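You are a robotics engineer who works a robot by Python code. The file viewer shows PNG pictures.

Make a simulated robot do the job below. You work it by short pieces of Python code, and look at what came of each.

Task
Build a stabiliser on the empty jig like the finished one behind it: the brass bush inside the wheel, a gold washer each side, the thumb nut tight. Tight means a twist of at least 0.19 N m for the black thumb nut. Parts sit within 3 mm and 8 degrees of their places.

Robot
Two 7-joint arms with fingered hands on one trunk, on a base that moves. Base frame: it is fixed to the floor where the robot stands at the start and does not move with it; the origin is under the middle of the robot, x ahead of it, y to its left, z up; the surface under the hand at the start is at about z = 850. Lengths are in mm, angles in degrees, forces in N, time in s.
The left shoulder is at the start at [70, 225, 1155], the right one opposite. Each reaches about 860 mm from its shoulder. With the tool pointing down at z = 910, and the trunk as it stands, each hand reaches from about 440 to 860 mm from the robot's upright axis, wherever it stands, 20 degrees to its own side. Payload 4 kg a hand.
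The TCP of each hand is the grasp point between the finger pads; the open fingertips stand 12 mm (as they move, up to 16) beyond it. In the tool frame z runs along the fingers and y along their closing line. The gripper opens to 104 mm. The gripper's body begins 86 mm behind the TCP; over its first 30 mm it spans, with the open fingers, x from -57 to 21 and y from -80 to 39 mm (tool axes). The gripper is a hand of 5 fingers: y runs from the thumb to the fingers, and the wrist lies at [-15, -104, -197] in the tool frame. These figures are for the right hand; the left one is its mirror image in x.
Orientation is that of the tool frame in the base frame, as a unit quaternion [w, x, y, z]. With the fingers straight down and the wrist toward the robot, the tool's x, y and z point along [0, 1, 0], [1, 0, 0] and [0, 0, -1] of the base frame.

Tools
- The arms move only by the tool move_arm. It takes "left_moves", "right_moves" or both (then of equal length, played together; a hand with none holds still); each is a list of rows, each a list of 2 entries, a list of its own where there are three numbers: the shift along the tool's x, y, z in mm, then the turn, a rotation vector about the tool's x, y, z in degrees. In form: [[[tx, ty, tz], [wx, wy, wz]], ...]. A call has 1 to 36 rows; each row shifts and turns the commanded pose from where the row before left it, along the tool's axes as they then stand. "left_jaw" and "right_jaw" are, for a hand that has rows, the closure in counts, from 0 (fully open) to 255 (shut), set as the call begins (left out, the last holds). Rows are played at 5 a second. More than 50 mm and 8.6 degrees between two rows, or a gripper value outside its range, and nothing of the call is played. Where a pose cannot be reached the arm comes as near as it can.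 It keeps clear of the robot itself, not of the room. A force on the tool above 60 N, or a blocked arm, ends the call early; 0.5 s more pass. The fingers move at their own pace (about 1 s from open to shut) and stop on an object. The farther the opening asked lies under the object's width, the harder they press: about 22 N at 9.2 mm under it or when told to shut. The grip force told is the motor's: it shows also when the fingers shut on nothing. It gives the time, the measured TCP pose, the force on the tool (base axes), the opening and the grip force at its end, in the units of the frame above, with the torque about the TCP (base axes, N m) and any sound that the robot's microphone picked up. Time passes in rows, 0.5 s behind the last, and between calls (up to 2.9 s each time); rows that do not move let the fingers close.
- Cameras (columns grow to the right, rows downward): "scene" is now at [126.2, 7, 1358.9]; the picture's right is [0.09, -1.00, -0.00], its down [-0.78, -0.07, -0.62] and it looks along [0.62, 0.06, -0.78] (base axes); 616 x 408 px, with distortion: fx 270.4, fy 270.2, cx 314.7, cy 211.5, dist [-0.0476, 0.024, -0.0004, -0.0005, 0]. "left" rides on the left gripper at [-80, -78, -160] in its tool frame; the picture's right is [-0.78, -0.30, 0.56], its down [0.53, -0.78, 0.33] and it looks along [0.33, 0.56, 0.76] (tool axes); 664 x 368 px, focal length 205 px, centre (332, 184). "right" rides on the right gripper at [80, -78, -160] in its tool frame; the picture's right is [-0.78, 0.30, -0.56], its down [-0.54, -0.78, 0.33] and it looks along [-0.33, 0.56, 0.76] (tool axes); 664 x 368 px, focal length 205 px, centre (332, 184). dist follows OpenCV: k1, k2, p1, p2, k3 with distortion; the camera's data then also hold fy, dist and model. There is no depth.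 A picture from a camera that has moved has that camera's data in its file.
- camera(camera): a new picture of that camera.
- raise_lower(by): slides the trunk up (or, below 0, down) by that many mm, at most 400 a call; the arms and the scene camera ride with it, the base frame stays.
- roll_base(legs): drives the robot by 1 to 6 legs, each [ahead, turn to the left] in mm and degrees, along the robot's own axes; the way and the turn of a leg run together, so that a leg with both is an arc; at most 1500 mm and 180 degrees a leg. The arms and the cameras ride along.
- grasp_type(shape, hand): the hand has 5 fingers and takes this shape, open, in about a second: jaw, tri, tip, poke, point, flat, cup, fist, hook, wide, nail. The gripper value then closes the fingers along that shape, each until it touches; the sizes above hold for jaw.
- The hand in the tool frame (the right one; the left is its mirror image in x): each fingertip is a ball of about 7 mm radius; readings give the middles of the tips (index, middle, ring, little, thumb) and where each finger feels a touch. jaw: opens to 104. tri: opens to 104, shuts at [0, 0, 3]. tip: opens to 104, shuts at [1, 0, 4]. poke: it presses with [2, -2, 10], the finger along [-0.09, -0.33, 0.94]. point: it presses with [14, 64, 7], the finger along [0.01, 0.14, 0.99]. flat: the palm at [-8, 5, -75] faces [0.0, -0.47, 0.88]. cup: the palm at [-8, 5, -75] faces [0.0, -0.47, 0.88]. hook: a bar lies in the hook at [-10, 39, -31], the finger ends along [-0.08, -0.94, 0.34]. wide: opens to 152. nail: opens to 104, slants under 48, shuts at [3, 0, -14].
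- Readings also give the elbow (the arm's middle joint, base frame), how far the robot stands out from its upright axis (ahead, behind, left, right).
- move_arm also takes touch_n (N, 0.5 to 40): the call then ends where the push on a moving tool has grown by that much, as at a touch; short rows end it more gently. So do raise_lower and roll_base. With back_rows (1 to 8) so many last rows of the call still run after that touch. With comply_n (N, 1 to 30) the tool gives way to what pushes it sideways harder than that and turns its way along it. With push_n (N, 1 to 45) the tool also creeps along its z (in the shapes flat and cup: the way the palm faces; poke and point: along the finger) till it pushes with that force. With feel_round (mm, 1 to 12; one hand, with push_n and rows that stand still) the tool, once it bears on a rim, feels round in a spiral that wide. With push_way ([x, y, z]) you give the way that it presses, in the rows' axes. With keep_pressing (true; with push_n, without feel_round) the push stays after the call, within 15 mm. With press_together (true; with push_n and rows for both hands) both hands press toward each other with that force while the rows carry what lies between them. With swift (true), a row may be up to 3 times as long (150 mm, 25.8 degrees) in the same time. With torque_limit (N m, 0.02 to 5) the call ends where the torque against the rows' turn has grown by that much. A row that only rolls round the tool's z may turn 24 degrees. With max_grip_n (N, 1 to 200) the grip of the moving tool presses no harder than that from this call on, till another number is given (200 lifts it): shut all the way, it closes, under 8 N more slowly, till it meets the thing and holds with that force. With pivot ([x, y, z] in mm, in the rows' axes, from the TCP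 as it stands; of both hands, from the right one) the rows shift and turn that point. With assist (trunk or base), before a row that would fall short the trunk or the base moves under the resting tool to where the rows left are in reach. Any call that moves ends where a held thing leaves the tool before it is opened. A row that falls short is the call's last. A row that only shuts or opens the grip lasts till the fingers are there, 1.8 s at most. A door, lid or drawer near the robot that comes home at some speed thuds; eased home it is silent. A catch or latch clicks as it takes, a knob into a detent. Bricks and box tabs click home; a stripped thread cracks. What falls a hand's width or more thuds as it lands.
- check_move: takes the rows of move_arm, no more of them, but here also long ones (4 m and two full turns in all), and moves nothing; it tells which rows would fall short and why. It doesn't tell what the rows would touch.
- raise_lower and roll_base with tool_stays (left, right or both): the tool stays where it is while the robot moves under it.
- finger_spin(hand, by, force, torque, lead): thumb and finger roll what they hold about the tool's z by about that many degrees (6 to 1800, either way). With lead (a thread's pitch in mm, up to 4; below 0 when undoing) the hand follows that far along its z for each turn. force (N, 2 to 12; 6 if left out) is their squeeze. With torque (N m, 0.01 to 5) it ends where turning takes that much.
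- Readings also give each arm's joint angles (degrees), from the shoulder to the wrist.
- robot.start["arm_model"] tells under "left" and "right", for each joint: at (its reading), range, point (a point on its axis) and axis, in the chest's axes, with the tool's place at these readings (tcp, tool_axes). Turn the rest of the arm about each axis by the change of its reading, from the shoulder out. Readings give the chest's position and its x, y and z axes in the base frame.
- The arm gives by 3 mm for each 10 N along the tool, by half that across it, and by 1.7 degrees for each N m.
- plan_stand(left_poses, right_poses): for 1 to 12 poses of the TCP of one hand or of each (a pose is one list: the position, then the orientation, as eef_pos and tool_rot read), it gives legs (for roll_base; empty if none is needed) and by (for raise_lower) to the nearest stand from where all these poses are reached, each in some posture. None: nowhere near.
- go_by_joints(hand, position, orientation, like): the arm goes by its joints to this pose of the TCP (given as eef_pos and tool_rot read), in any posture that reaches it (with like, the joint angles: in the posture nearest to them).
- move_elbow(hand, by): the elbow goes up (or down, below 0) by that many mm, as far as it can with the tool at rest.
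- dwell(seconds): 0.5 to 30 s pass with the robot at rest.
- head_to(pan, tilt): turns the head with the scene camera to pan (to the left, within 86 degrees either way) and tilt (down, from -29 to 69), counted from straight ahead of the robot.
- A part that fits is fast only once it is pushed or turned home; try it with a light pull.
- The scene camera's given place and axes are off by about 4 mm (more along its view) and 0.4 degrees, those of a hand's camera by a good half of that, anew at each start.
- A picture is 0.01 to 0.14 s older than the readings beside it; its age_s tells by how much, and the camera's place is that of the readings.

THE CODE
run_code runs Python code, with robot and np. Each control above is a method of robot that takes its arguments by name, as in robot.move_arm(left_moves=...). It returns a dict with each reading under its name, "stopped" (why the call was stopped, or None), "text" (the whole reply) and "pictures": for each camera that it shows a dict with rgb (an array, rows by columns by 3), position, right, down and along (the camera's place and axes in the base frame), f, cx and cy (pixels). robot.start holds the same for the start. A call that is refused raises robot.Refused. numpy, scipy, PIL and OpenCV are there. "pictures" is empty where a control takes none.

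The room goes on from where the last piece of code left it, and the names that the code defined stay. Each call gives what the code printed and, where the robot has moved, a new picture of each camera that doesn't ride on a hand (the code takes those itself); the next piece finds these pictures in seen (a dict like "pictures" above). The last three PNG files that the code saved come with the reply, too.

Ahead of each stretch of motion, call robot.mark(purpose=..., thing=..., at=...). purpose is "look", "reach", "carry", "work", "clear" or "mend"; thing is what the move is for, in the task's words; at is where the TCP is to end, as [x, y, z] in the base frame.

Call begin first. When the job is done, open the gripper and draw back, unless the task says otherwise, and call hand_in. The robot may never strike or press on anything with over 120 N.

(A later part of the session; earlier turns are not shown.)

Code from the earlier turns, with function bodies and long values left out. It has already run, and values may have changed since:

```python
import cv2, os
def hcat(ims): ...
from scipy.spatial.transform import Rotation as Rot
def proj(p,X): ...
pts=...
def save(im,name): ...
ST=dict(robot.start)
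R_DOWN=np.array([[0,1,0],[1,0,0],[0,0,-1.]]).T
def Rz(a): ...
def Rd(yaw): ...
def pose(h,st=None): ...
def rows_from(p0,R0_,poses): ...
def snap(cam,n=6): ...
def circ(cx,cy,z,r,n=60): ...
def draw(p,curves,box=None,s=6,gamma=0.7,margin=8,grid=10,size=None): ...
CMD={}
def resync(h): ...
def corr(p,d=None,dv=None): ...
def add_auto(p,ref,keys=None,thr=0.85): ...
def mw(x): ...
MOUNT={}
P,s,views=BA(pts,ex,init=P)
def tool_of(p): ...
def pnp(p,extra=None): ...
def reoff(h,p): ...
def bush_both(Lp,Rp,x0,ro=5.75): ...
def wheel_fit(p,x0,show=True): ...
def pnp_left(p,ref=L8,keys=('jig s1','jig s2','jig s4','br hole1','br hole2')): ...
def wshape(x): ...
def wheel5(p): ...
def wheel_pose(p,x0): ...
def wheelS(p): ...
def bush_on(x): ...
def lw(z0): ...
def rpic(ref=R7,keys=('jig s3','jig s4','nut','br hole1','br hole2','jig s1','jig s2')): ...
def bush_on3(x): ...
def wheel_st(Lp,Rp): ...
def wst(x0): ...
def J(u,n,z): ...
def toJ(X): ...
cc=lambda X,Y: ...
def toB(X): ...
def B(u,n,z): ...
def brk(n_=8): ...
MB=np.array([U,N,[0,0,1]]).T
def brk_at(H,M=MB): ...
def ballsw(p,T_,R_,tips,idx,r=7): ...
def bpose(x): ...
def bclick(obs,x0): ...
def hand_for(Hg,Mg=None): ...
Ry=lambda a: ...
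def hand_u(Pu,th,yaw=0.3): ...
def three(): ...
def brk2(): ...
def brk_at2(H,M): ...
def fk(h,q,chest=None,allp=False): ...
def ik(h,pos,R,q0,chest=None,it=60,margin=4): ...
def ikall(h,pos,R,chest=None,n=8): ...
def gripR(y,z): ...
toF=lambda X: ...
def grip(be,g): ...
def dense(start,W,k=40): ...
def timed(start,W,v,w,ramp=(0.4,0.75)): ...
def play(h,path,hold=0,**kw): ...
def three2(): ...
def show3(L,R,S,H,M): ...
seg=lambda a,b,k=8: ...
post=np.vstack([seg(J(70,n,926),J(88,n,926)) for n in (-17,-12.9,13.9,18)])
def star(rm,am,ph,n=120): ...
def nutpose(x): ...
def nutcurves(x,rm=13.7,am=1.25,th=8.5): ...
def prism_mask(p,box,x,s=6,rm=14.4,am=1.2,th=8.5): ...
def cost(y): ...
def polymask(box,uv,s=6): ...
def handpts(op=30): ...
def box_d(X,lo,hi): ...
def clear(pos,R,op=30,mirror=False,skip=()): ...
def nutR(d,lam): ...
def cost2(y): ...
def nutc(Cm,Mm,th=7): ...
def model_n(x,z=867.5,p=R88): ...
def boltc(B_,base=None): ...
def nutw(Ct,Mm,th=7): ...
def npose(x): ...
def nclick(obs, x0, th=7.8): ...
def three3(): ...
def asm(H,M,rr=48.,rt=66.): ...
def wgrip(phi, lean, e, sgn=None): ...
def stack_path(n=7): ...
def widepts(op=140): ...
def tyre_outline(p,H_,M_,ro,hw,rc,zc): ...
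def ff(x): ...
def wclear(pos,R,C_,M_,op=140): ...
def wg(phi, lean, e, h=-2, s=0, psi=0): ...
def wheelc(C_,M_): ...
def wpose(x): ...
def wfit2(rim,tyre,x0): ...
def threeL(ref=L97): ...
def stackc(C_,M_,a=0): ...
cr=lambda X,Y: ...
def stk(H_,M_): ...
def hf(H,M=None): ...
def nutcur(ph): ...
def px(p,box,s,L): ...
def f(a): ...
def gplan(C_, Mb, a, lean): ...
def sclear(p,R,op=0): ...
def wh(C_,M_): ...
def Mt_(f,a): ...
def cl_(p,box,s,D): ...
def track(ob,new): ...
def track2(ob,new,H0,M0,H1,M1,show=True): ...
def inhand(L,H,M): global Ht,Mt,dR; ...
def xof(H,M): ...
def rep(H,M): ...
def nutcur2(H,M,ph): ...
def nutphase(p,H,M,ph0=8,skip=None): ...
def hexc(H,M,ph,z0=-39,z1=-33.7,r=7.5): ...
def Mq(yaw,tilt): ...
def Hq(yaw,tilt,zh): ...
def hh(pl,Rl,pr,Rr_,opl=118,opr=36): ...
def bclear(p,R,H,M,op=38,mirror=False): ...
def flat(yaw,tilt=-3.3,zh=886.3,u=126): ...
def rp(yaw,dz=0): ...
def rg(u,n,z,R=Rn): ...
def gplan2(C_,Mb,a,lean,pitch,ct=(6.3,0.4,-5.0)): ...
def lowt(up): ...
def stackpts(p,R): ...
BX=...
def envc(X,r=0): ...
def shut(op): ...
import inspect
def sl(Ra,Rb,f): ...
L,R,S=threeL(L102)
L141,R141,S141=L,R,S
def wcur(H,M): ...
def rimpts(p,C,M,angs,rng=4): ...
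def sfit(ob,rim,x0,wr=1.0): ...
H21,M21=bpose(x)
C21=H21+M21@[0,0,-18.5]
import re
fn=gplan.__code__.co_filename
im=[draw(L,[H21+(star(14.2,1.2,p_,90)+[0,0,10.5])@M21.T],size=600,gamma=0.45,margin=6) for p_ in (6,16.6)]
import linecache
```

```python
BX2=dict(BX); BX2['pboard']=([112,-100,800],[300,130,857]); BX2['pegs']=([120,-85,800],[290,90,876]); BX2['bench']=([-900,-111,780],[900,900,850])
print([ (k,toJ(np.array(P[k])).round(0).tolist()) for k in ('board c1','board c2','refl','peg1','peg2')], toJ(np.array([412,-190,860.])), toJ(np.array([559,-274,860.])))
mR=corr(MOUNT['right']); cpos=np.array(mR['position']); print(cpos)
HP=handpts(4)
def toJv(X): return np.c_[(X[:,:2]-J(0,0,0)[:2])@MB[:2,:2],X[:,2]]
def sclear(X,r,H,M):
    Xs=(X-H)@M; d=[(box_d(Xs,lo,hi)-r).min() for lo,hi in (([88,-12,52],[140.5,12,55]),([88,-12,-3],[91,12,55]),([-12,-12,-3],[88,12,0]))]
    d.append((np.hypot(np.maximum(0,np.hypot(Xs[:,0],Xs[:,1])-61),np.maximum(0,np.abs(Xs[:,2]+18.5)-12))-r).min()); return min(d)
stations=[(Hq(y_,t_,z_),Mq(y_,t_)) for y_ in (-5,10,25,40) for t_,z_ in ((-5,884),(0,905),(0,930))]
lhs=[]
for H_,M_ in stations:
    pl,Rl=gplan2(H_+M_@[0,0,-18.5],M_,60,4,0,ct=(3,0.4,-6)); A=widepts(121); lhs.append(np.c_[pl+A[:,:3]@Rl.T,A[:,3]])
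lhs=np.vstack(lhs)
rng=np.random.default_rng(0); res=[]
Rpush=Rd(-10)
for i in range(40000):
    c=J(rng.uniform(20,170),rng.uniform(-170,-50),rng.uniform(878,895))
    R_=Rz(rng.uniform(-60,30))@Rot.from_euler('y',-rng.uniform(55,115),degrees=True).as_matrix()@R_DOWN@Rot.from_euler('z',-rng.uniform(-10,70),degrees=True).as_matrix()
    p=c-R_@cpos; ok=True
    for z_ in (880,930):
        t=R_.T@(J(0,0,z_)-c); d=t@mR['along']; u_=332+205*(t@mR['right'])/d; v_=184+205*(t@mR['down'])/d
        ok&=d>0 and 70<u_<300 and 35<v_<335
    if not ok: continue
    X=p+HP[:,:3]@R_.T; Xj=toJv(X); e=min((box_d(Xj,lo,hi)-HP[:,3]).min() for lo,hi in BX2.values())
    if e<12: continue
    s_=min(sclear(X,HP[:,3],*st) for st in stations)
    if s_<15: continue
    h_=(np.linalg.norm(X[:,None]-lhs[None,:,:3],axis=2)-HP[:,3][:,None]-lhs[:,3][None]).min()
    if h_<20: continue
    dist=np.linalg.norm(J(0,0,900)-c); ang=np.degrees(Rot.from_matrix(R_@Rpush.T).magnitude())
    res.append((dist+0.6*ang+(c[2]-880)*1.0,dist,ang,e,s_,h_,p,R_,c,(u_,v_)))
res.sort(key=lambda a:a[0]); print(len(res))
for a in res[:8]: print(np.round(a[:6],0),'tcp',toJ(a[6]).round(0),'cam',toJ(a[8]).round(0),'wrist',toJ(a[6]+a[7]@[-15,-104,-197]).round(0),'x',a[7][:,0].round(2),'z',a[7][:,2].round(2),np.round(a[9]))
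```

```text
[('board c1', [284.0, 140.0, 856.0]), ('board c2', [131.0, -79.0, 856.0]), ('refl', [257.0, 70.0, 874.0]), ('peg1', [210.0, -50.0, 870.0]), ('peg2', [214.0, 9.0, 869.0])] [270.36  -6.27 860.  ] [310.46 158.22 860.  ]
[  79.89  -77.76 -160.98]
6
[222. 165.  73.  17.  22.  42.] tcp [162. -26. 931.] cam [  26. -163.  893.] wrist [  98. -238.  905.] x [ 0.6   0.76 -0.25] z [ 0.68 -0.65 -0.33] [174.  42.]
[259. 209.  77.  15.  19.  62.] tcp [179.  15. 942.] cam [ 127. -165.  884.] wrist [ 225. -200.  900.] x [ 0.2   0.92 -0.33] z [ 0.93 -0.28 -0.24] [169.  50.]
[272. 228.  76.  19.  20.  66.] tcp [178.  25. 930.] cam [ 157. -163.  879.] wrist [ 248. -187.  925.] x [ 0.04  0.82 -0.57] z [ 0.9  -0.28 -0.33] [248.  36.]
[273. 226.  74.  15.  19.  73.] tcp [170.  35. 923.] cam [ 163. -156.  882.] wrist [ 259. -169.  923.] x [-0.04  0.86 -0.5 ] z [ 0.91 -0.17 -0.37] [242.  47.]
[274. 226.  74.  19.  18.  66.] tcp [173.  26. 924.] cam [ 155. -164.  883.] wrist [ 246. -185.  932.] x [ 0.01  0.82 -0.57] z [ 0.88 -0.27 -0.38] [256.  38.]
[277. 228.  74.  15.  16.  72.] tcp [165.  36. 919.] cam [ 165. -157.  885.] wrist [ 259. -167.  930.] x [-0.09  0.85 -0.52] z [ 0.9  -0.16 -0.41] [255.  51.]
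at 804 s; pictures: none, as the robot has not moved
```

```python
from scipy.optimize import minimize
def lookpose(v):
    c=J(*v[:3]); R_=Rz(v[3])@Rot.from_euler('y',-v[4],degrees=True).as_matrix()@R_DOWN@Rot.from_euler('z',-v[5],degrees=True).as_matrix(); return c-R_@cpos,R_,c
stations=[(Hq(y_,t_,z_),Mq(y_,t_)) for y_ in (0,20,40) for t_,z_ in ((-5,884),(0,915))]
def lookeval(v):
    p,R_,c=lookpose(v); uv=[]
    for z_ in (878,925):
        t=R_.T@(J(0,0,z_)-c); d=max(1,t@mR['along']); uv.append((332+205*(t@mR['right'])/d,184+205*(t@mR['down'])/d))
    uv=np.array(uv); X=p+HP[:,:3]@R_.T; Xj=toJv(X); e=min((box_d(Xj,lo,hi)-HP[:,3]).min() for lo,hi in BX2.values())
    s_=min(sclear(X,HP[:,3],*st) for st in stations); h_=(np.linalg.norm(X[:,None]-lhs[None,:,:3],axis=2)-HP[:,3][:,None]-lhs[:,3][None]).min()
    return uv,e,s_,h_,np.linalg.norm(J(0,0,900)-c),np.degrees(Rot.from_matrix(R_@Rpush.T).magnitude())
def lcost(v):
    uv,e,s_,h_,d,ang=lookeval(v)
    pen=max(0,45-uv[:,0].min())+max(0,uv[:,0].max()-300)+max(0,25-uv[:,1].min())+max(0,uv[:,1].max()-340)+5*(max(0,13-e)+max(0,16-s_)+max(0,20-h_))+5*max(0,v[2]-889)
    return d+0.5*ang+3*pen
out=[]
for i in range(10):
    v0=[rng.uniform(0,120),rng.uniform(-170,-110),885,rng.uniform(-70,-10),rng.uniform(60,95),rng.uniform(-10,40)]
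    s=minimize(lcost,v0,method='Nelder-Mead',options=dict(maxfev=1200,initial_simplex=np.vstack([v0,v0+np.diag([20,20,8,15,15,15])]))); out.append((s.fun,s.x))
out.sort(key=lambda a:a[0])
for f_,v in out[:6]:
    p,R_,c=lookpose(v); ev=lookeval(v); print(round(f_),v.round(0),'tcp',toJ(p).round(0),'wrist',toJ(p+R_@[-15,-104,-197]).round(0),ev[0].round(0).tolist(),np.round(ev[1:],0))
```

```text
160 [ -12. -120.  889.  -60.   70.   17.] tcp [155. -25. 926.] wrist [  35. -213.  904.] [[78.0, 79.0], [196.0, 25.0]] [ 13.  26.  20. 121.  77.]
163 [ -31. -116.  887.  -46.   75.   -4.] tcp [130.  -8. 914.] wrist [  28. -200.  865.] [[136.0, 198.0], [200.0, 113.0]] [ 13.  19.  20. 121.  83.]
172 [ -16. -130.  883.  -45.   76.    7.] tcp [131.  -8. 929.] wrist [  51. -210.  877.] [[125.0, 166.0], [204.0, 102.0]] [ 13.  16.  31. 132.  80.]
181 [  18. -141.  874.  -52.   72.   30.] tcp [152.  -7. 926.] wrist [  80. -218.  909.] [[159.0, 44.0], [253.0, 25.0]] [ 13.  16.  33. 144.  73.]
183 [  27. -142.  889.  -45.   72.   14.] tcp [166. -11. 930.] wrist [  96. -220.  897.] [[45.0, 75.0], [156.0, 25.0]] [ 13.  22.  43. 145.  75.]
204 [  67. -159.  889.  -37.   63.   34.] tcp [157.  14. 913.] wrist [ 147. -209.  934.] [[182.0, 46.0], [257.0, 25.0]] [ 13.  16.  48. 173.  63.]
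at 804 s; pictures: none, as the robot has not moved
```

```python
resync('right'); pr0,Rr0=CMD['right']
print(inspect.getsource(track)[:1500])
print([(j['range']) for j in robot.start['arm_model']['right']['joints']] if 'joints' in robot.start['arm_model']['right'] else robot.start['arm_model']['right'])
for f_,v in out[:6]:
    p,R_,c=lookpose(v)
    path=timed(CMD['right'],[(0.5*pr0+0.5*p+[0,0,50],sl(Rr0,R_,0.6)),(p+[0,0,20],R_),(p,R_)],25,7)
    t=robot.check_move(right_moves=rows_from(*CMD['right'],path))['text']; print(v.round(0),len(path),t[:420].replace('\n',' '))
```

```text
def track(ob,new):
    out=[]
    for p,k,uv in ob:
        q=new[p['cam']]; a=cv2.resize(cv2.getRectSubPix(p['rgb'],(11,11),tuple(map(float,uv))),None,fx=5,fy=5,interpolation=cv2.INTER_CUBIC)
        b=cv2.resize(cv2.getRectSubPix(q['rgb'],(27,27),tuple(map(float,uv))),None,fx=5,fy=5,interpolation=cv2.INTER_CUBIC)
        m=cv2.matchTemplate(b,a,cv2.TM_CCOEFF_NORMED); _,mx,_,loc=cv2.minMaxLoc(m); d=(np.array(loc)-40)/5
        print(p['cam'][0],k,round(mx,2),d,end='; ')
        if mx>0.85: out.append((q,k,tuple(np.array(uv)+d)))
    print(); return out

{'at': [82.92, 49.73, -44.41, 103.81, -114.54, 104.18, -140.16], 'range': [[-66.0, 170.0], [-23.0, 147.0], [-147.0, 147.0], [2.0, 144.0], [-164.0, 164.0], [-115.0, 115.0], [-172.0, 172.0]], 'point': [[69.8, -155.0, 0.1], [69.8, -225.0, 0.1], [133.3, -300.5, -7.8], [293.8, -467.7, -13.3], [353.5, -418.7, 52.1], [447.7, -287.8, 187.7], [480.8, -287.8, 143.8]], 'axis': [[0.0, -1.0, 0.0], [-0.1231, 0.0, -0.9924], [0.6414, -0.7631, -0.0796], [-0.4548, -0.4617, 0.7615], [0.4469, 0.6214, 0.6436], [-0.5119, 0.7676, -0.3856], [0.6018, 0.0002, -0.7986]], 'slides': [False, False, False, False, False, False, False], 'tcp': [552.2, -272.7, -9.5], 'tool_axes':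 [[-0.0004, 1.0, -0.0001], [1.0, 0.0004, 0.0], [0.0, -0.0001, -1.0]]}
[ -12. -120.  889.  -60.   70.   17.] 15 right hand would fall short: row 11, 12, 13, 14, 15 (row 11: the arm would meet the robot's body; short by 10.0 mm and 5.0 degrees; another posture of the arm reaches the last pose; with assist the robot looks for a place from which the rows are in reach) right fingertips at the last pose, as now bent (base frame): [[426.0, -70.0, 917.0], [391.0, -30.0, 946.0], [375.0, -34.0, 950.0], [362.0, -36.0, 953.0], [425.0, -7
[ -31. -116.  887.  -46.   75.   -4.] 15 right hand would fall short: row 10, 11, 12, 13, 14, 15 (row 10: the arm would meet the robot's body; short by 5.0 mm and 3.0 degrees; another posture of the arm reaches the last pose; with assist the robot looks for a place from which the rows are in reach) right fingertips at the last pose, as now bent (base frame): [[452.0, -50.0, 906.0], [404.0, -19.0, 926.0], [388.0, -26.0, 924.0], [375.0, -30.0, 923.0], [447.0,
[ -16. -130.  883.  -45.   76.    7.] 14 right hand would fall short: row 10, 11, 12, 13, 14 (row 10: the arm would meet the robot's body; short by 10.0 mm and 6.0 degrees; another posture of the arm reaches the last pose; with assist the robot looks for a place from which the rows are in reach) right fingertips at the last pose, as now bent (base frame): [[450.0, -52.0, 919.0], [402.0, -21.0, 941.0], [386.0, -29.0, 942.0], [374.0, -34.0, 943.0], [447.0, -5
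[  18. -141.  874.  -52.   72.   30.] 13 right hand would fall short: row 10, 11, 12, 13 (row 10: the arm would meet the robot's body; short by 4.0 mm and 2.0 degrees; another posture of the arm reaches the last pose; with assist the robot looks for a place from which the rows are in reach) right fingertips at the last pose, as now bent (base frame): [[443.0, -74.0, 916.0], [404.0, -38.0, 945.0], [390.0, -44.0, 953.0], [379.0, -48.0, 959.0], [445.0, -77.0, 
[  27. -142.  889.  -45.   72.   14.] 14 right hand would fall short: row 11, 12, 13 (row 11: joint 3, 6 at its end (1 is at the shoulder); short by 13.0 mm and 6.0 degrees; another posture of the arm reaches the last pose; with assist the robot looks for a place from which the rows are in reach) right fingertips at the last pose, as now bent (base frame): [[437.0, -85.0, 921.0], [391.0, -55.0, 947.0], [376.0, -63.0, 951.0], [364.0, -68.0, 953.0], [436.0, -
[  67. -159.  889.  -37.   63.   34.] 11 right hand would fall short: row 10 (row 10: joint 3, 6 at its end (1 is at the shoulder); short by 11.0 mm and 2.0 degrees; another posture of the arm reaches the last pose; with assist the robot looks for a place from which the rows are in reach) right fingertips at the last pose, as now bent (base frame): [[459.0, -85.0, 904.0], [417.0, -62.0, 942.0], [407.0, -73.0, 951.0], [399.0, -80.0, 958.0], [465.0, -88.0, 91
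at 804 s; pictures: scene
```

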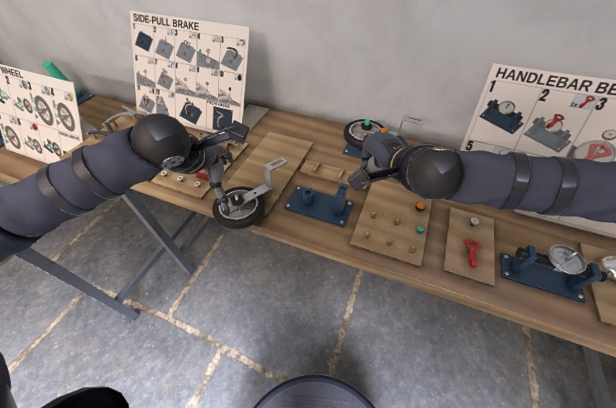

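```python
def lcost2(v,ymin,rmin):
    return lcost(v)+3*max(0,ymin-v[3])+3*max(0,rmin-v[5])
cands=[]
for ymin,rmin in ((-35,30),(-30,45),(-25,20),(-20,40),(-15,55),(-10,30),(0,40)):
    best=None
    for i in range(3):
        v0=[rng.uniform(80,180),rng.uniform(-170,-130),885,ymin+3,rng.uniform(60,80),rmin+5]
        s=minimize(lcost2,v0,args=(ymin,rmin),method='Nelder-Mead',options=dict(maxfev=900,initial_simplex=np.vstack([v0,v0+np.diag([20,20,8,15,15,15])])))
        if best is None or s.fun<best.fun: best=s
    v=best.x; p,R_,c=lookpose(v); ev=lookeval(v); cands.append(v)
    path=timed(CMD['right'],[(0.5*pr0+0.5*p+[0,0,40],sl(Rr0,R_,0.5)),(p+[0,0,15],sl(Rr0,R_,0.97)),(p,R_)],25,7)
    t=robot.check_move(right_moves=rows_from(*CMD['right'],path))['text']
    print(round(best.fun),v.round(0),'tcp',toJ(p).round(0),ev[0].round(0).tolist(),np.round(ev[1:],0),len(path),t.split('right fingertips')[0][:200])
print(ST['right_joint angles'],ST['right_elbow'])
```

```text
235 [  99. -168.  888.  -32.   77.   30.] tcp [177.  -3. 958.] [[85.0, 34.0], [179.0, 25.0]] [ 36.  16.  38. 196.  78.] 12 right hand would fall short: row 9, 10, 11, 12 (row 9: joint 3, 6 at its end (1 is at the shoulder); short by 8.0 mm and 5.0 degrees; another posture of the arm reaches the last pose; with assist the 
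238 [ 118. -167.  889.  -30.   63.   45.] tcp [166.  21. 916.] [[218.0, 33.0], [281.0, 25.0]] [ 20.  16.  54. 205.  68.] 10 right hand would fall short: row 8, 9 (row 8: joint 3, 5 at its end (1 is at the shoulder); short by 9.0 mm and 3.0 degrees; another posture of the arm reaches the last pose; with assist the robot loo
221 [ 101. -150.  879.  -25.   77.   20.] tcp [176.  19. 941.] [[62.0, 50.0], [159.0, 25.0]] [ 13.  16.  57. 182.  77.] 12 right hand would fall short: row 3, 4, 5, 8, 10, 12 (row 3: joint 5 at its end (1 is at the shoulder); short by 7.0 mm and 5.0 degrees; another posture of the arm reaches the last pose; with assist th
248 [ 147. -155.  887.  -19.   62.   40.] tcp [169.  38. 911.] [[208.0, 38.0], [268.0, 25.0]] [ 14.  16.  70. 213.  69.] 10 right hand would fall short: row 4, 5, 6, 7, 8, 9 (row 4: joint 5 at its end (1 is at the shoulder); short by 8.0 mm and 6.0 degrees; another posture of the arm reaches the last pose; with assist the 
280 [ 189. -141.  873.  -15.   73.   55.] tcp [167.  45. 930.] [[247.0, 37.0], [299.0, 44.0]] [ 13.  16.  65. 237.  86.] 12 right hand would fall short: row 4, 5, 6, 7, 8, 9, 10, 11, 12 (row 4: joint 5 at its end (1 is at the shoulder); short by 6.0 mm and 6.0 degrees; another posture of the arm reaches the last pose; with
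245 [ 167. -125.  888.   -6.   65.   30.] tcp [164.  68. 918.] [[161.0, 45.0], [226.0, 25.0]] [ 13.  16.  89. 209.  73.] 9 right hand would fall short: row 3, 4, 5, 6, 7, 8, 9 (row 3: joint 5 at its end (1 is at the shoulder); short by 8.0 mm and 7.0 degrees; another posture of the arm reaches the last pose; with assist t
274 [ 193. -131.  882.   -0.   65.   40.] tcp [151.  57. 913.] [[224.0, 75.0], [274.0, 64.0]] [ 13.  16.  77. 234.  80.] 10 right hand would fall short: row 3, 4, 5, 6, 7, 8, 9, 10 (row 3: joint 5 at its end (1 is at the shoulder); short by 4.0 mm and 5.0 degrees; another posture of the arm reaches the last pose; with assi
[88.0, 41.1, -98.4, 118.2, -154.2, 58.5, -98.6] [260.9, -425.7, 1149.6]
at 804 s; pictures: scene
```

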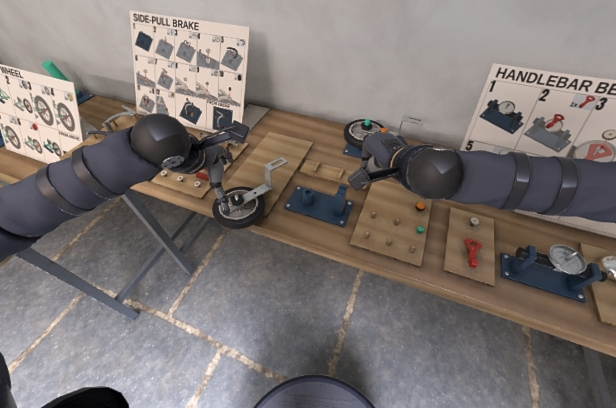

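```python
import time
def pathclear_r(path):
    m=1e9; m2=1e9
    for p,R_ in path:
        Xj=toJv(p+HP[:,:3]@R_.T); m=min(m,min((box_d(Xj,lo,hi)-HP[:,3]).min() for lo,hi in BX2.values()))
    return round(float(m),1)
def lcost3(v,pmax,y0,r0): return lcost(v)+4*max(0,v[4]-pmax)+3*abs(v[3]-y0)+3*abs(v[5]-r0)
t0=time.time(); good=[]
for pmax,y0,r0 in ((60,-40,35),(58,-45,35),(58,-35,40),(62,-45,45),(55,-40,30),(60,-50,30),(60,-35,25)):
    v0=[67,-159,889,y0,pmax,r0]
    s=minimize(lcost3,v0,args=(pmax,y0,r0),method='Nelder-Mead',options=dict(maxfev=900,initial_simplex=np.vstack([v0,v0+np.diag([20,20,8,5,5,5])])))
    v=s.x; p,R_,c=lookpose(v); ev=lookeval(v)
    for f_ in (0.35,0.65):
        path=timed(CMD['right'],[(0.5*pr0+0.5*p+[0,0,35],sl(Rr0,R_,f_)),(p+[0,0,10],sl(Rr0,R_,0.97)),(p,R_)],18,4.5)
        t=robot.check_move(right_moves=rows_from(*CMD['right'],path))['text']
        print(round(lcost(v)),v.round(0),ev[0].round(0).tolist(),np.round(ev[1:],0),len(path),pathclear_r(path),t.split('right fingertips')[0][:150])
        if t.startswith('every'): good.append((v,path))
print(time.time()-t0)
```

```text
202 [  59. -160.  889.  -40.   63.   35.] [[185.0, 46.0], [260.0, 25.0]] [ 13.  16.  45. 171.  63.] 15 13.0 right hand would fall short: row 14, 15 (row 14: joint 3, 6 at its end (1 is at the shoulder); short by 3.0 mm and 1.0 degrees; another posture of the
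202 [  59. -160.  889.  -40.   63.   35.] [[185.0, 46.0], [260.0, 25.0]] [ 13.  16.  45. 171.  63.] 15 13.0 right hand would fall short: row 14, 15 (row 14: joint 3, 6 at its end (1 is at the shoulder); short by 4.0 mm and 1.0 degrees; another posture of the
200 [  50. -161.  889.  -43.   63.   35.] [[185.0, 47.0], [261.0, 25.0]] [ 13.  17.  42. 169.  63.] 15 13.0 right hand would fall short: row 14, 15 (row 14: joint 3, 6 at its end (1 is at the shoulder); short by 3.0 mm and 1.0 degrees; another posture of the
200 [  50. -161.  889.  -43.   63.   35.] [[185.0, 47.0], [261.0, 25.0]] [ 13.  17.  42. 169.  63.] 15 13.0 right hand would fall short: row 14, 15 (row 14: joint 3, 6 at its end (1 is at the shoulder); short by 4.0 mm and 1.0 degrees; another posture of the
218 [  81. -168.  889.  -37.   61.   40.] [[208.0, 41.0], [276.0, 25.0]] [ 13.  18.  50. 186.  63.] 14 13.0 every row is in reach

218 [  81. -168.  889.  -37.   61.   40.] [[208.0, 41.0], [276.0, 25.0]] [ 13.  18.  50. 186.  63.] 14 13.0 every row is in reach

215 [  68. -170.  885.  -43.   62.   45.] [[227.0, 36.0], [295.0, 25.0]] [ 13.  16.  42. 184.  63.] 15 13.0 every row is in reach

215 [  68. -170.  885.  -43.   62.   45.] [[227.0, 36.0], [295.0, 25.0]] [ 13.  16.  42. 184.  63.] 15 13.0 every row is in reach

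201 [  42. -163.  889.  -40.   65.   30.] [[175.0, 73.0], [248.0, 46.0]] [ 13.  16.  40. 169.  65.] 15 13.0 right hand would fall short: row 14, 15 (row 14: joint 3, 6 at its end (1 is at the shoulder); short by 8.0 mm and 4.0 degrees; another posture of the
201 [  42. -163.  889.  -40.   65.   30.] [[175.0, 73.0], [248.0, 46.0]] [ 13.  16.  40. 169.  65.] 15 13.0 right hand would fall short: row 14, 15 (row 14: joint 3, 6 at its end (1 is at the shoulder); short by 11.0 mm and 3.0 degrees; another posture of th
184 [  19. -149.  889.  -50.   65.   30.] [[164.0, 60.0], [248.0, 31.0]] [ 13.  16.  35. 151.  65.] 17 13.0 right hand would fall short: row 16, 17 (row 16: joint 3, 6 at its end (1 is at the shoulder); short by 6.0 mm and 3.0 degrees; another posture of the
184 [  19. -149.  889.  -50.   65.   30.] [[164.0, 60.0], [248.0, 31.0]] [ 13.  16.  35. 151.  65.] 17 13.0 right hand would fall short: row 16, 17 (row 16: joint 3, 6 at its end (1 is at the shoulder); short by 9.0 mm and 3.0 degrees; another posture of the
205 [  60. -160.  889.  -35.   67.   25.] [[141.0, 66.0], [218.0, 35.0]] [ 13.  16.  46. 172.  67.] 15 13.0 right hand would fall short: row 13, 14, 15 (row 13: joint 3, 6 at its end (1 is at the shoulder); short by 8.0 mm and 5.0 degrees; another posture of
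205 [  60. -160.  889.  -35.   67.   25.] [[141.0, 66.0], [218.0, 35.0]] [ 13.  16.  46. 172.  67.] 15 13.0 right hand would fall short: row 13, 14, 15 (row 13: joint 3, 6 at its end (1 is at the shoulder); short by 12.0 mm and 4.0 degrees; another posture o
9.583489418029785
at 804 s; pictures: scene
```

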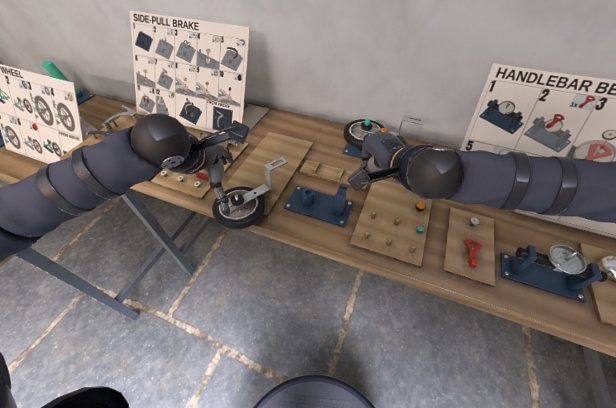

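```python
good2=[]
for pmax,y0,r0 in ((62,-52,37),(62,-56,40),(62,-60,38),(62,-48,39),(62,-64,40)):
    v0=[30,-155,889,y0,pmax,r0]
    s=minimize(lcost3,v0,args=(pmax,y0,r0),method='Nelder-Mead',options=dict(maxfev=900,initial_simplex=np.vstack([v0,v0+np.diag([20,20,8,5,5,5])])))
    v=s.x; p,R_,c=lookpose(v); ev=lookeval(v)
    path=timed(CMD['right'],[(0.5*pr0+0.5*p+[0,0,35],sl(Rr0,R_,0.5)),(p+[0,0,10],sl(Rr0,R_,0.97)),(p,R_)],18,4.5)
    t=robot.check_move(right_moves=rows_from(*CMD['right'],path))['text']
    print(round(lcost(v)),v.round(0),'tcp',toJ(p).round(0),'wrist',toJ(p+R_@[-15,-104,-197]).round(0),ev[0].round(0).tolist(),np.round(ev[1:],0),len(path),pathclear_r(path),t.split('right fingertips')[0][:150])
    if t.startswith('every'): good2.append((v,path))
print(t)
```

```text
192 [  26. -159.  889.  -52.   62.   37.] tcp [152. -11. 911.] wrist [  91. -224.  938.] [[194.0, 46.0], [272.0, 25.0]] [ 13.  16.  35. 161.  62.] 16 13.0 right hand would fall short: row 16 (row 16: the arm would meet the robot's body; short by 5.0 mm and 1.0 degrees; another posture of the arm reaches 
194 [  16. -162.  887.  -56.   62.   40.] tcp [150. -20. 909.] wrist [  77. -229.  940.] [[208.0, 44.0], [284.0, 26.0]] [ 13.  17.  32. 163.  62.] 16 13.0 right hand would fall short: row 15, 16 (row 15: the arm would meet the robot's body; short by 3.0 mm and 1.0 degrees; another posture of the arm reac
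184 [   2. -152.  888.  -60.   62.   38.] tcp [148. -23. 910.] wrist [  58. -225.  939.] [[199.0, 46.0], [280.0, 25.0]] [ 13.  16.  30. 152.  63.] 17 13.3 right hand would fall short: row 16, 17 (row 16: the arm would meet the robot's body; short by 8.0 mm and 3.0 degrees; another posture of the arm reac
201 [  42. -164.  889.  -47.   62.   39.] tcp [154.  -5. 911.] wrist [ 112. -222.  941.] [[202.0, 44.0], [276.0, 26.0]] [ 14.  16.  37. 170.  62.] 15 13.8 every row is in reach

181 [  -6. -149.  889.  -64.   62.   40.] tcp [146. -28. 911.] wrist [  45. -224.  942.] [[202.0, 45.0], [285.0, 25.0]] [ 17.  16.  27. 149.  63.] 18 16.6 right hand would fall short: row 16, 17, 18 (row 16: the arm would meet the robot's body; short by 4.0 mm and 2.0 degrees; another posture of the arm 
right hand would fall short: row 16, 17, 18 (row 16: the arm would meet the robot's body; short by 4.0 mm and 2.0 degrees; another posture of the arm reaches the last pose; with assist the robot looks for a place from which the rows are in reach)
right fingertips at the last pose, as now bent (base frame): [[423.0, -62.0, 902.0], [397.0, -23.0, 941.0], [384.0, -28.0, 952.0], [374.0, -31.0, 959.0], [428.0, -67.0, 917.0]]
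at 804 s; pictures: scene
```

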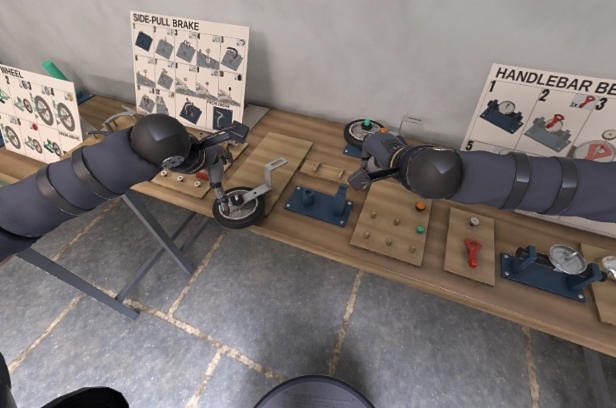

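```python
v,path=good2[0]
robot.mark(purpose="look",thing="bolt head and the jig's hex pocket",at=[float(x) for x in path[-1][0]])
r=play('right',path,right_jaw=235)
print(ST['right_elbow'],ST['left_elbow'])
R,S=snap('right'),snap('scene'); R142,S142=R,S
save(cv2.resize(R['rgb'],None,fx=2,fy=2,interpolation=cv2.INTER_CUBIC),'a.png')
q=corr(R)
ims=[]
for k in ('jig s1','jig s2','jig s3','jig s4','socket','m s2','m s4','m cap','m refl','peg1','peg2','refl'):
    uv=proj(q,P[k])[0]
    if 14<uv[0]<650 and 12<uv[1]<354 and (P[k]-q['position'])@q['along']>0:
        x0,y0=int(uv[0])-12,int(uv[1])-12; print(k,uv,(x0,y0))
        im=draw(R,[P[k][None]],box=(x0,y0,x0+25,y0+25),s=10,grid=None); cv2.putText(im,k,(2,14),0,0.5,(255,255,0),1); ims.append(im)
save(np.vstack([np.pad(hcat(ims[i:i+5]),((0,4),(0,1300-hcat(ims[i:i+5]).shape[1]),(0,0))) for i in range(0,len(ims),5)]),'b.png')
```

```text
stopped: None
t: 807.5 | right joints allow a turn about the tool's z of: [0.0, -110.0]
right pos [447.5 -76.4 911.4] rot [-42.32 -45.22  -7.66] F [-0.1, -1.7, -0.1] T [0.0, -0.01, -0.01] w 5.9 gf 0.1 tip
   tips [[4.4, -5.2, -2.3], [-9.0, -3.9, -46.6], [-24.7, -7.1, -55.0], [-35.8, -7.2, -61.7], [-4.3, 4.9, -3.6]] q [102.9, -17.5, -146.3, 107.0, -133.5, 115.9, -51.1]
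   meas-cmd [1.92 1.68 0.23]
[308.2, -116.4, 1213.8] [167.4, 494.8, 1065.0]
jig s3 [243.52 183.35] (231, 171)
jig s4 [240.9 214.9] (228, 202)
socket [220.8   45.03] (208, 33)
m s2 [227.19 108.17] (215, 96)
m s4 [264.04 182.93] (252, 170)
m cap [288.2  114.51] (276, 102)
m refl [289.35 141.9 ] (277, 129)
peg1 [323.17 329.09] (311, 317)
peg2 [306.54 279.51] (294, 267)
refl [309.22 266.78] (297, 254)
at 808 s; pictures: scene, a.png, b.png
```

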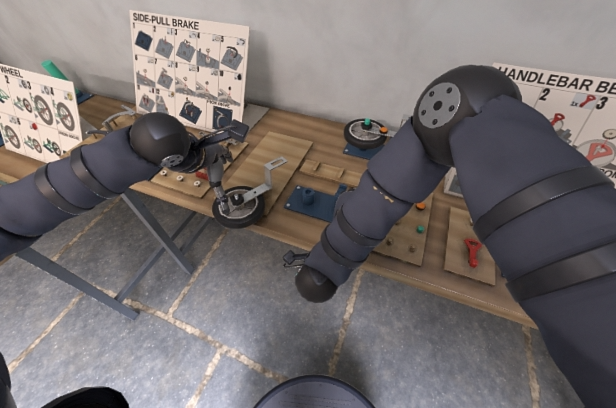

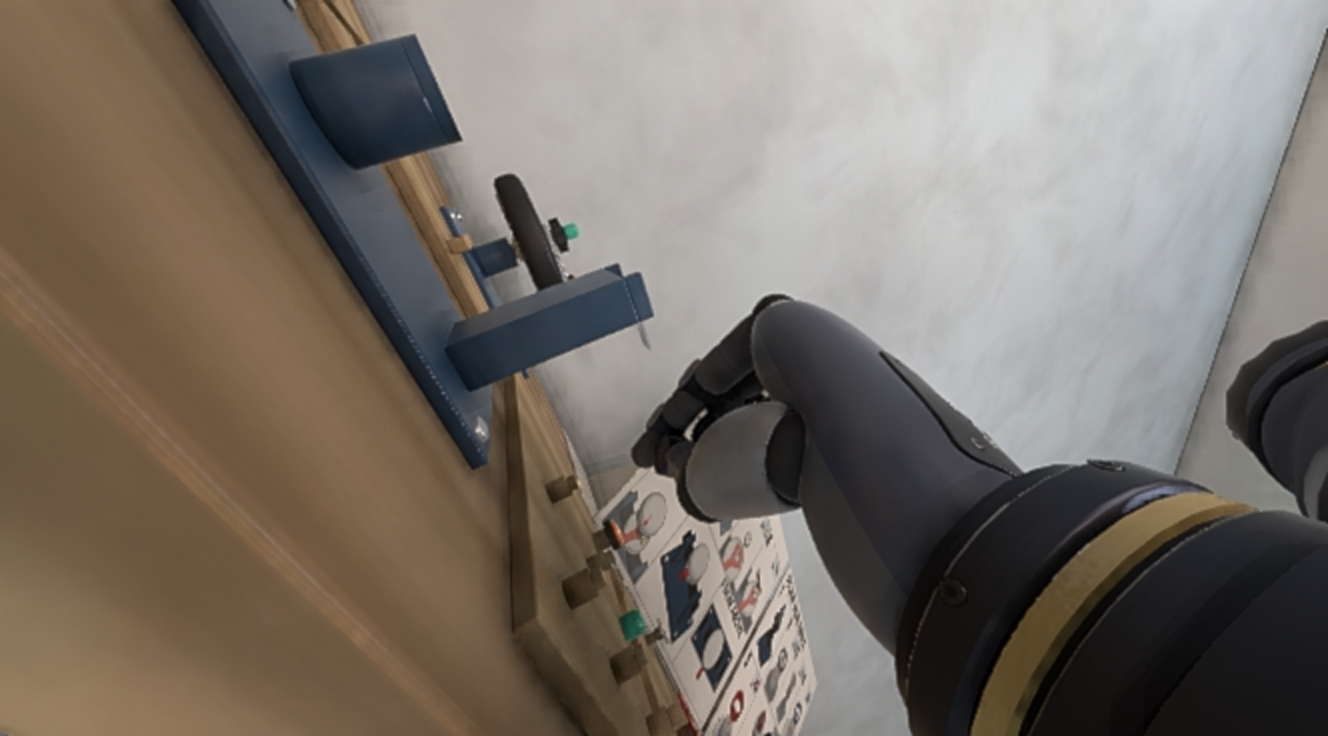

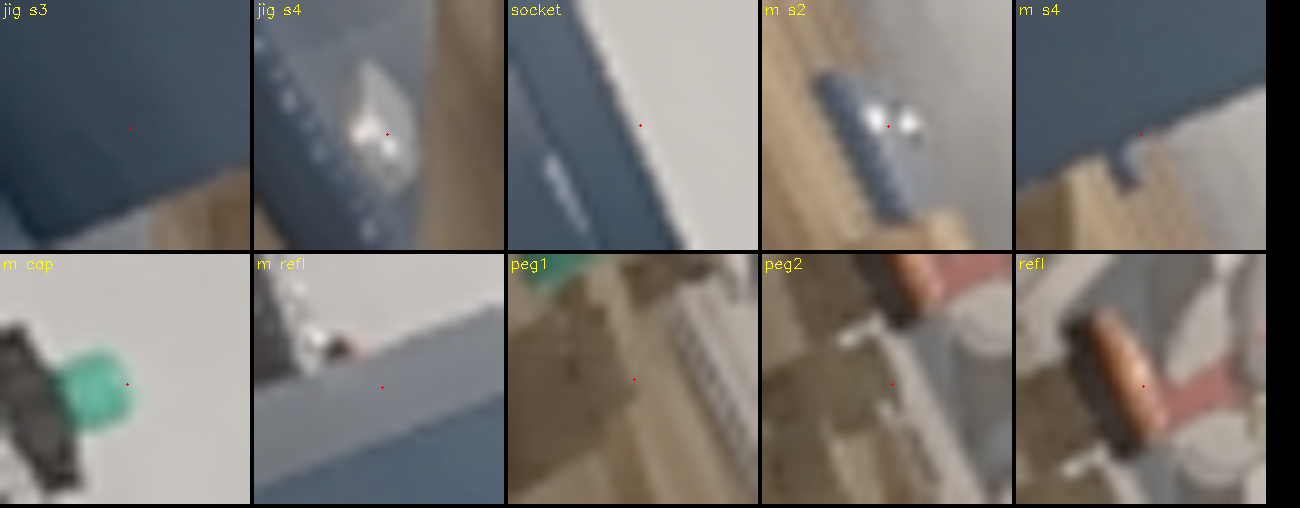

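```python
for k,uv in {'jig s4':(240.4,214.5),'m cap':(288.0,114.8),'refl':(309.0,266.5),'m s2':(226.0,107.4),'socket':(219.7,45.2)}.items(): pts[k].append((R,*uv))
pnp(R)
ped=[J(0,0,0)+circ(0,0,z_,14,40) for z_ in (855,884,888)]
mc=np.array([713.2,-66.9,0])
mod=[mc+circ(0,0,z_,r_,16) for z_,r_ in ((888,14),(904,60.5),(933,15),(947.2,4))]
save(draw(R,ped+[post],box=(130,0,340,210),s=6),'a.png')
save(draw(R,mod,box=(215,80,300,160),s=12),'b.png')
```

```text
pnp n 5 [-0.47, 0.01, 0.34, 0.03, -0.05, -0.03] rms px 0.37
at 808 s; pictures: a.png, b.png
```

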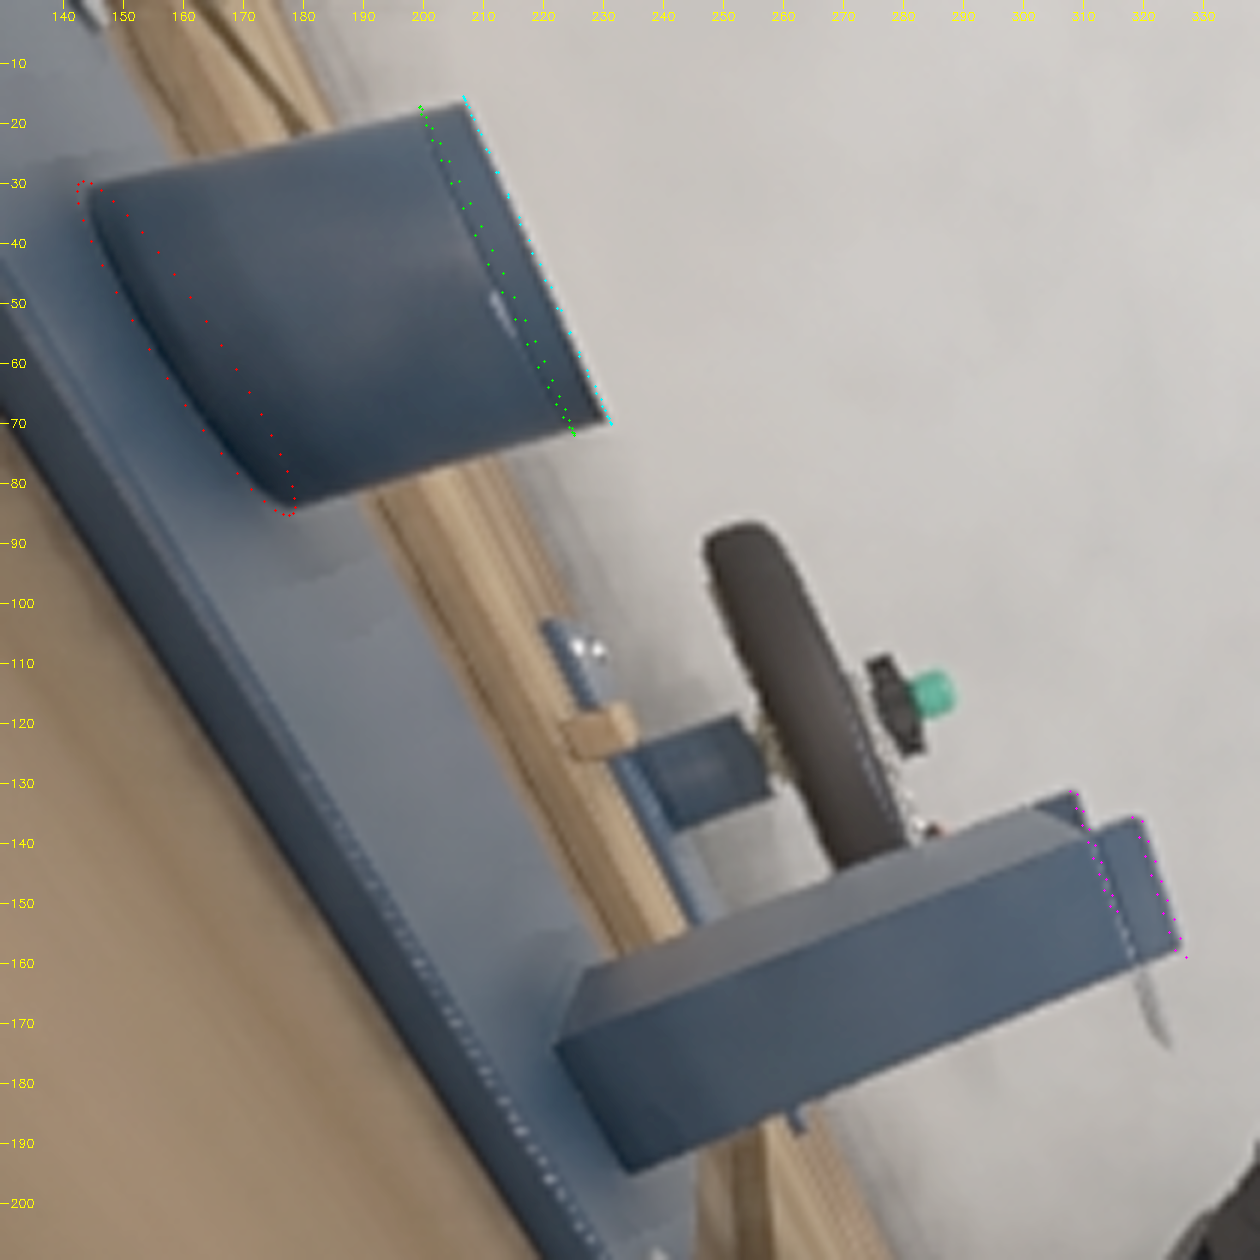

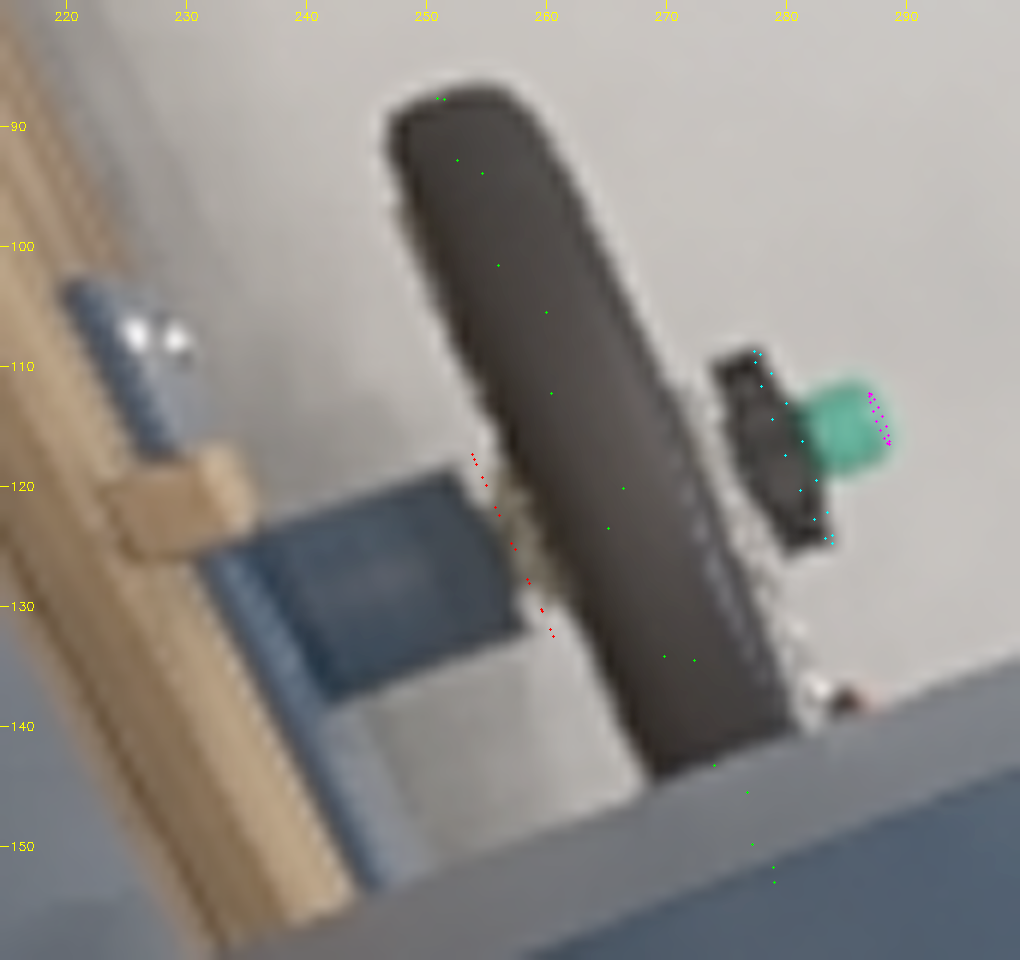

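```python
L=snap('left')
add_auto(L,L141,keys=['jig s1','jig s2','m s2','socket'],thr=0.85); pnp(L); L142=L
reoff('left',L); T_,R_=tool_of(L); dR=CMD['left'][1]@R_.T
C22=C21+[0,0,1.0]; H22=H21+[0,0,1.0]
for pt,cz in ((-1,-5.0),(-1.5,-6),(-2,-6.5),(-2,-7)):
    g=gplan2(C22,M21,60,4,pt,ct=(3,0.4,cz)); A=widepts(119); X=g[0]+A[[0,5,7,11],:3]@g[1].T
    print(pt,cz,'z',X[:,2].round(1),'below equator',(-(X-C22)@M21[:,2]).round(1))
g=gplan2(C22,M21,60,4,-2,ct=(3,0.4,-7.0))
p0,R0=CMD['left']
path=timed(CMD['left'],[(g[0]+M21[:,2]*24,dR@g[1]),(g[0],dR@g[1])],12,4.5,ramp=(0.3,0.6))
cl=[wclear(p,R_,C22,M21,136) for p,R_ in path]; mn={k:min(c_[k] for c_ in cl) for k in cl[0]}; print(mn,len(path))
print('hh',hh(*g,*pose('right'),136,5))
```

```text
jig s1 0.99 [-3.  -0.4  0. ]; jig s2 1.0 [-2.6 -0.6  0. ]; m s2 0.98 [-3.  -0.2  0. ]; socket 0.99 [-2.2  0.4  0. ]; 
pnp n 4 [2.02, 0.24, 0.48, 0.03, -0.05, 0.03] rms px 0.36
tool [446.47 233.04 938.85] reading [445.  233.7 938.6] rot err [ 0.26  0.02 -0.25]
-1 -5.0 z [865.6 865.6 871.7 868.7] below equator [ 1.4  2.6 -2.4  3.8]
-1.5 -6 z [865.2 865.2 871.3 867.1] below equator [ 1.8  3.  -2.   5.4]
-2 -6.5 z [865.3 865.3 871.4 866.1] below equator [ 1.8  2.9 -2.1  6.5]
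-2 -7 z [864.8 864.8 870.9 865.6] below equator [ 2.3  3.4 -1.6  7. ]
{'post': (118.0, 24), 'plate': (109.6, 13), 'bench': (10.0, 1), 'lboard': (3.0, 1), 'bboard': (147.6, 2), 'model': (256.5, 3), 'upper': (46.1, 4), 'riser': (46.1, 4), 'lower': (29.4, 3), 'nut': (21.4, 17), 'tyre': (5.8, 0)} 9
hh 80.1
at 808 s; pictures: none, as the robot has not moved
```

```python
g=gplan2(C22,M21,60,3,-2,ct=(3,0.4,-7.0))
path=timed(CMD['left'],[(g[0]+M21[:,2]*24,dR@g[1]),(g[0],dR@g[1])],12,4.5,ramp=(0.3,0.6))
robot.mark(purpose="reach",thing="tyre of the wheel stack",at=[float(x) for x in g[0]])
r=play('left',path,left_jaw=27,max_grip_n=30,touch_n=4)
L,S=snap('left'),snap('scene'); L143,S143=L,S
add_auto(L,L142,keys=['jig s1','jig s2','socket'],thr=0.75)
try: pnp(L)
except Exception as e: print('no pnp')
T_,R_=tool_of(L); print('tool',T_,'want',g[0],'ct',R_.T@(C22-T_))
save(draw(L,wcur(H22,M21),size=1100),'a.png'); save(cv2.resize(L['rgb'],None,fx=2,fy=2,interpolation=cv2.INTER_CUBIC),'b.png')
```

```text
stopped: None
t: 811.1 | left joints allow a turn about the tool's z of: [240.0, -90.0]
left pos [443.9 226.2 862.9] rot [ 7.   1.3 17.5] F [-0.4, 0.9, 0.6] T [0.0, 0.01, -0.01] w 136.3 gf 0.1 wide
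   tips [[-6.4, 74.2, -7.5], [11.2, 75.2, -5.9], [27.6, 75.5, -10.5], [43.4, 69.4, -29.0], [-0.1, -76.0, -8.2]] q [55.2, 47.7, -67.2, 118.0, 30.5, -96.0, 74.9]
    left_touch: [-, -, -, -, [1.8, -60.2, -19.9]]
   meas-cmd [-2.45  0.04  0.08]
jig s1 0.98 [-1.  -0.6  0. ]; jig s2 0.99 [-0.6 -0.8  0. ]; socket 0.98 [-0.2  0.4  0. ]; 
pnp n 3 [-0.33, 0.31, 1.27, 0.05, -0.02, -0.0] rms px 0.67
tool [445.57 225.76 863.42] want [446.35 226.16 862.82] ct [ 3.09  1.23 -6.39]
at 811 s; pictures: scene, a.png, b.png
```

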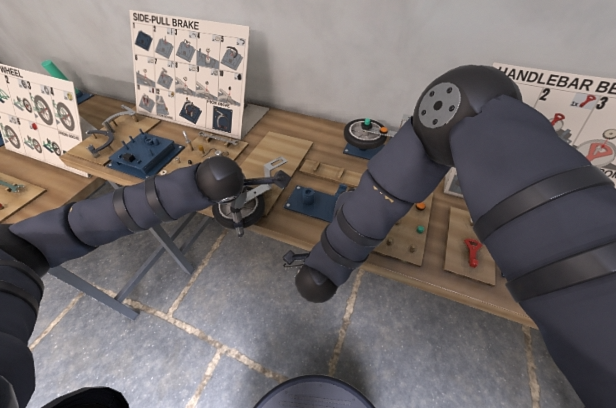

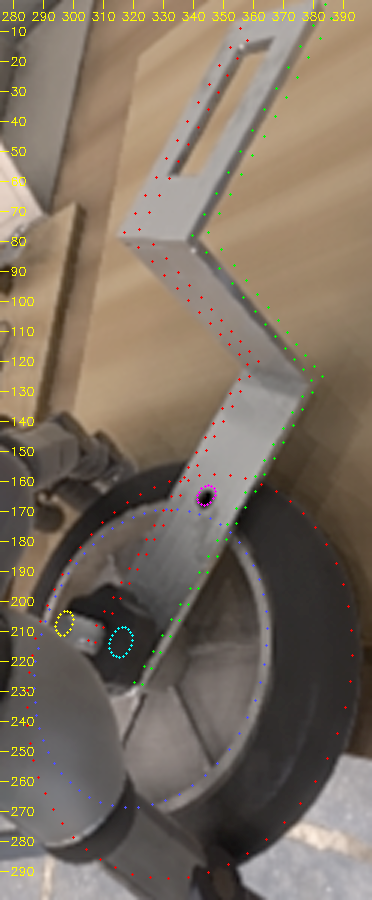

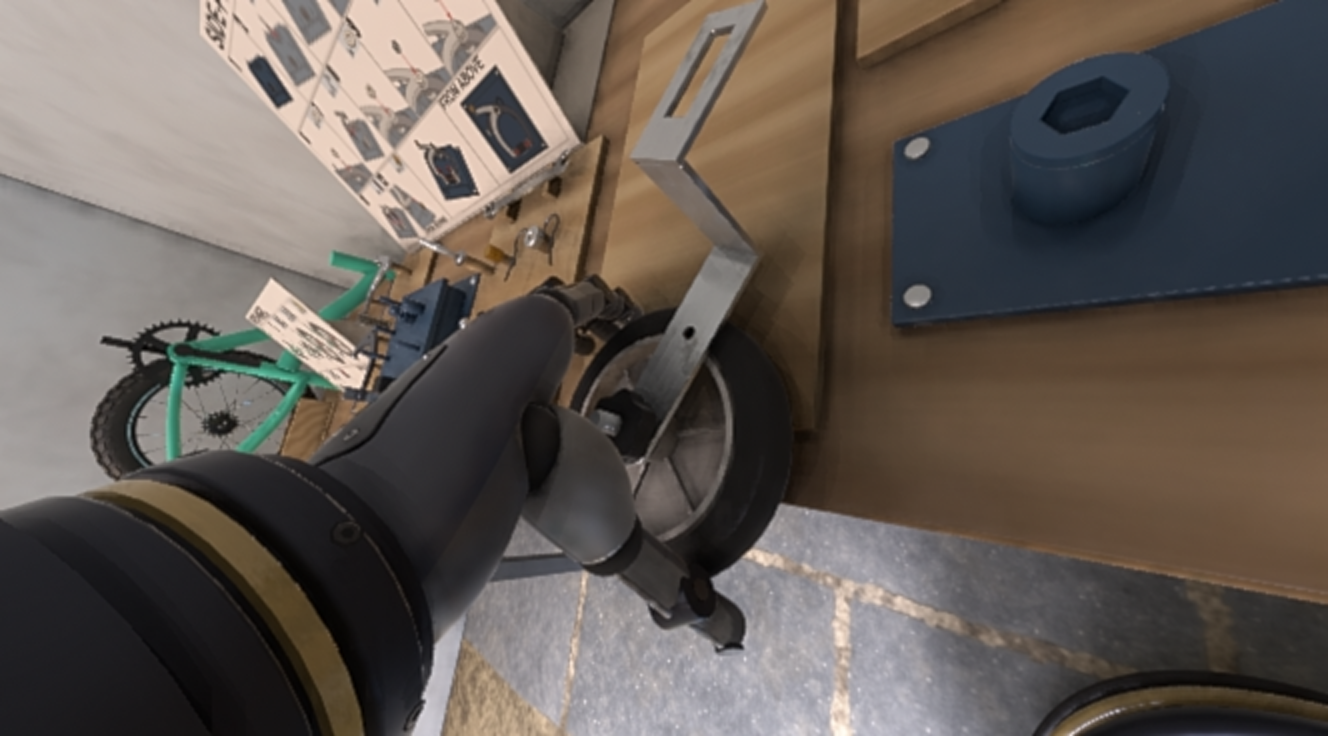

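```python
mL=corr(MOUNT['left'])
def ontool(uv,x=0):
    d=np.array(mL['along'])+np.array(mL['right'])*(uv[0]-332)/205+np.array(mL['down'])*(uv[1]-184)/205; o=np.array(mL['position']); return o+d*(x-o[0])/d[0]
for nm,uv in dict(tip=(362,312.5),ip=(342,300),mcp=(303.5,270),base=(270,222)).items(): print(nm,ontool(uv).round(1))
tp=np.array(ST['left_fingertips'],float)
def tool2w(X): return T_+np.array(X,float)@R_.T
ball=tool2w([tp[4]+[0,7.5*np.cos(a),7.5*np.sin(a)] for a in np.linspace(0,6.28,24)])
save(draw(L,[tool2w(tp),ball,tool2w([[1.8,-60.2,-19.9]]),C22+circ(0,0,11,61,200)@M21.T,C22+circ(0,0,0,61,200)@M21.T],box=(270,240,400,335),s=10,gamma=0.55),'a.png')
save(draw(L,[tool2w(tp),C22+circ(0,0,11,61,200)@M21.T,C22+circ(0,0,0,61,200)@M21.T],box=(260,125,360,205),s=12,gamma=0.55),'b.png')
save(draw(L,[],box=(280,0,400,300),s=4,gamma=0.7),'c.png')
```

```text
tip [  0.  -76.4 -10.1]
ip [  0.  -66.5 -30.8]
mcp [  0.  -47.7 -62. ]
base [  0.  -20.6 -82. ]
at 811 s; pictures: a.png, b.png, c.png
```

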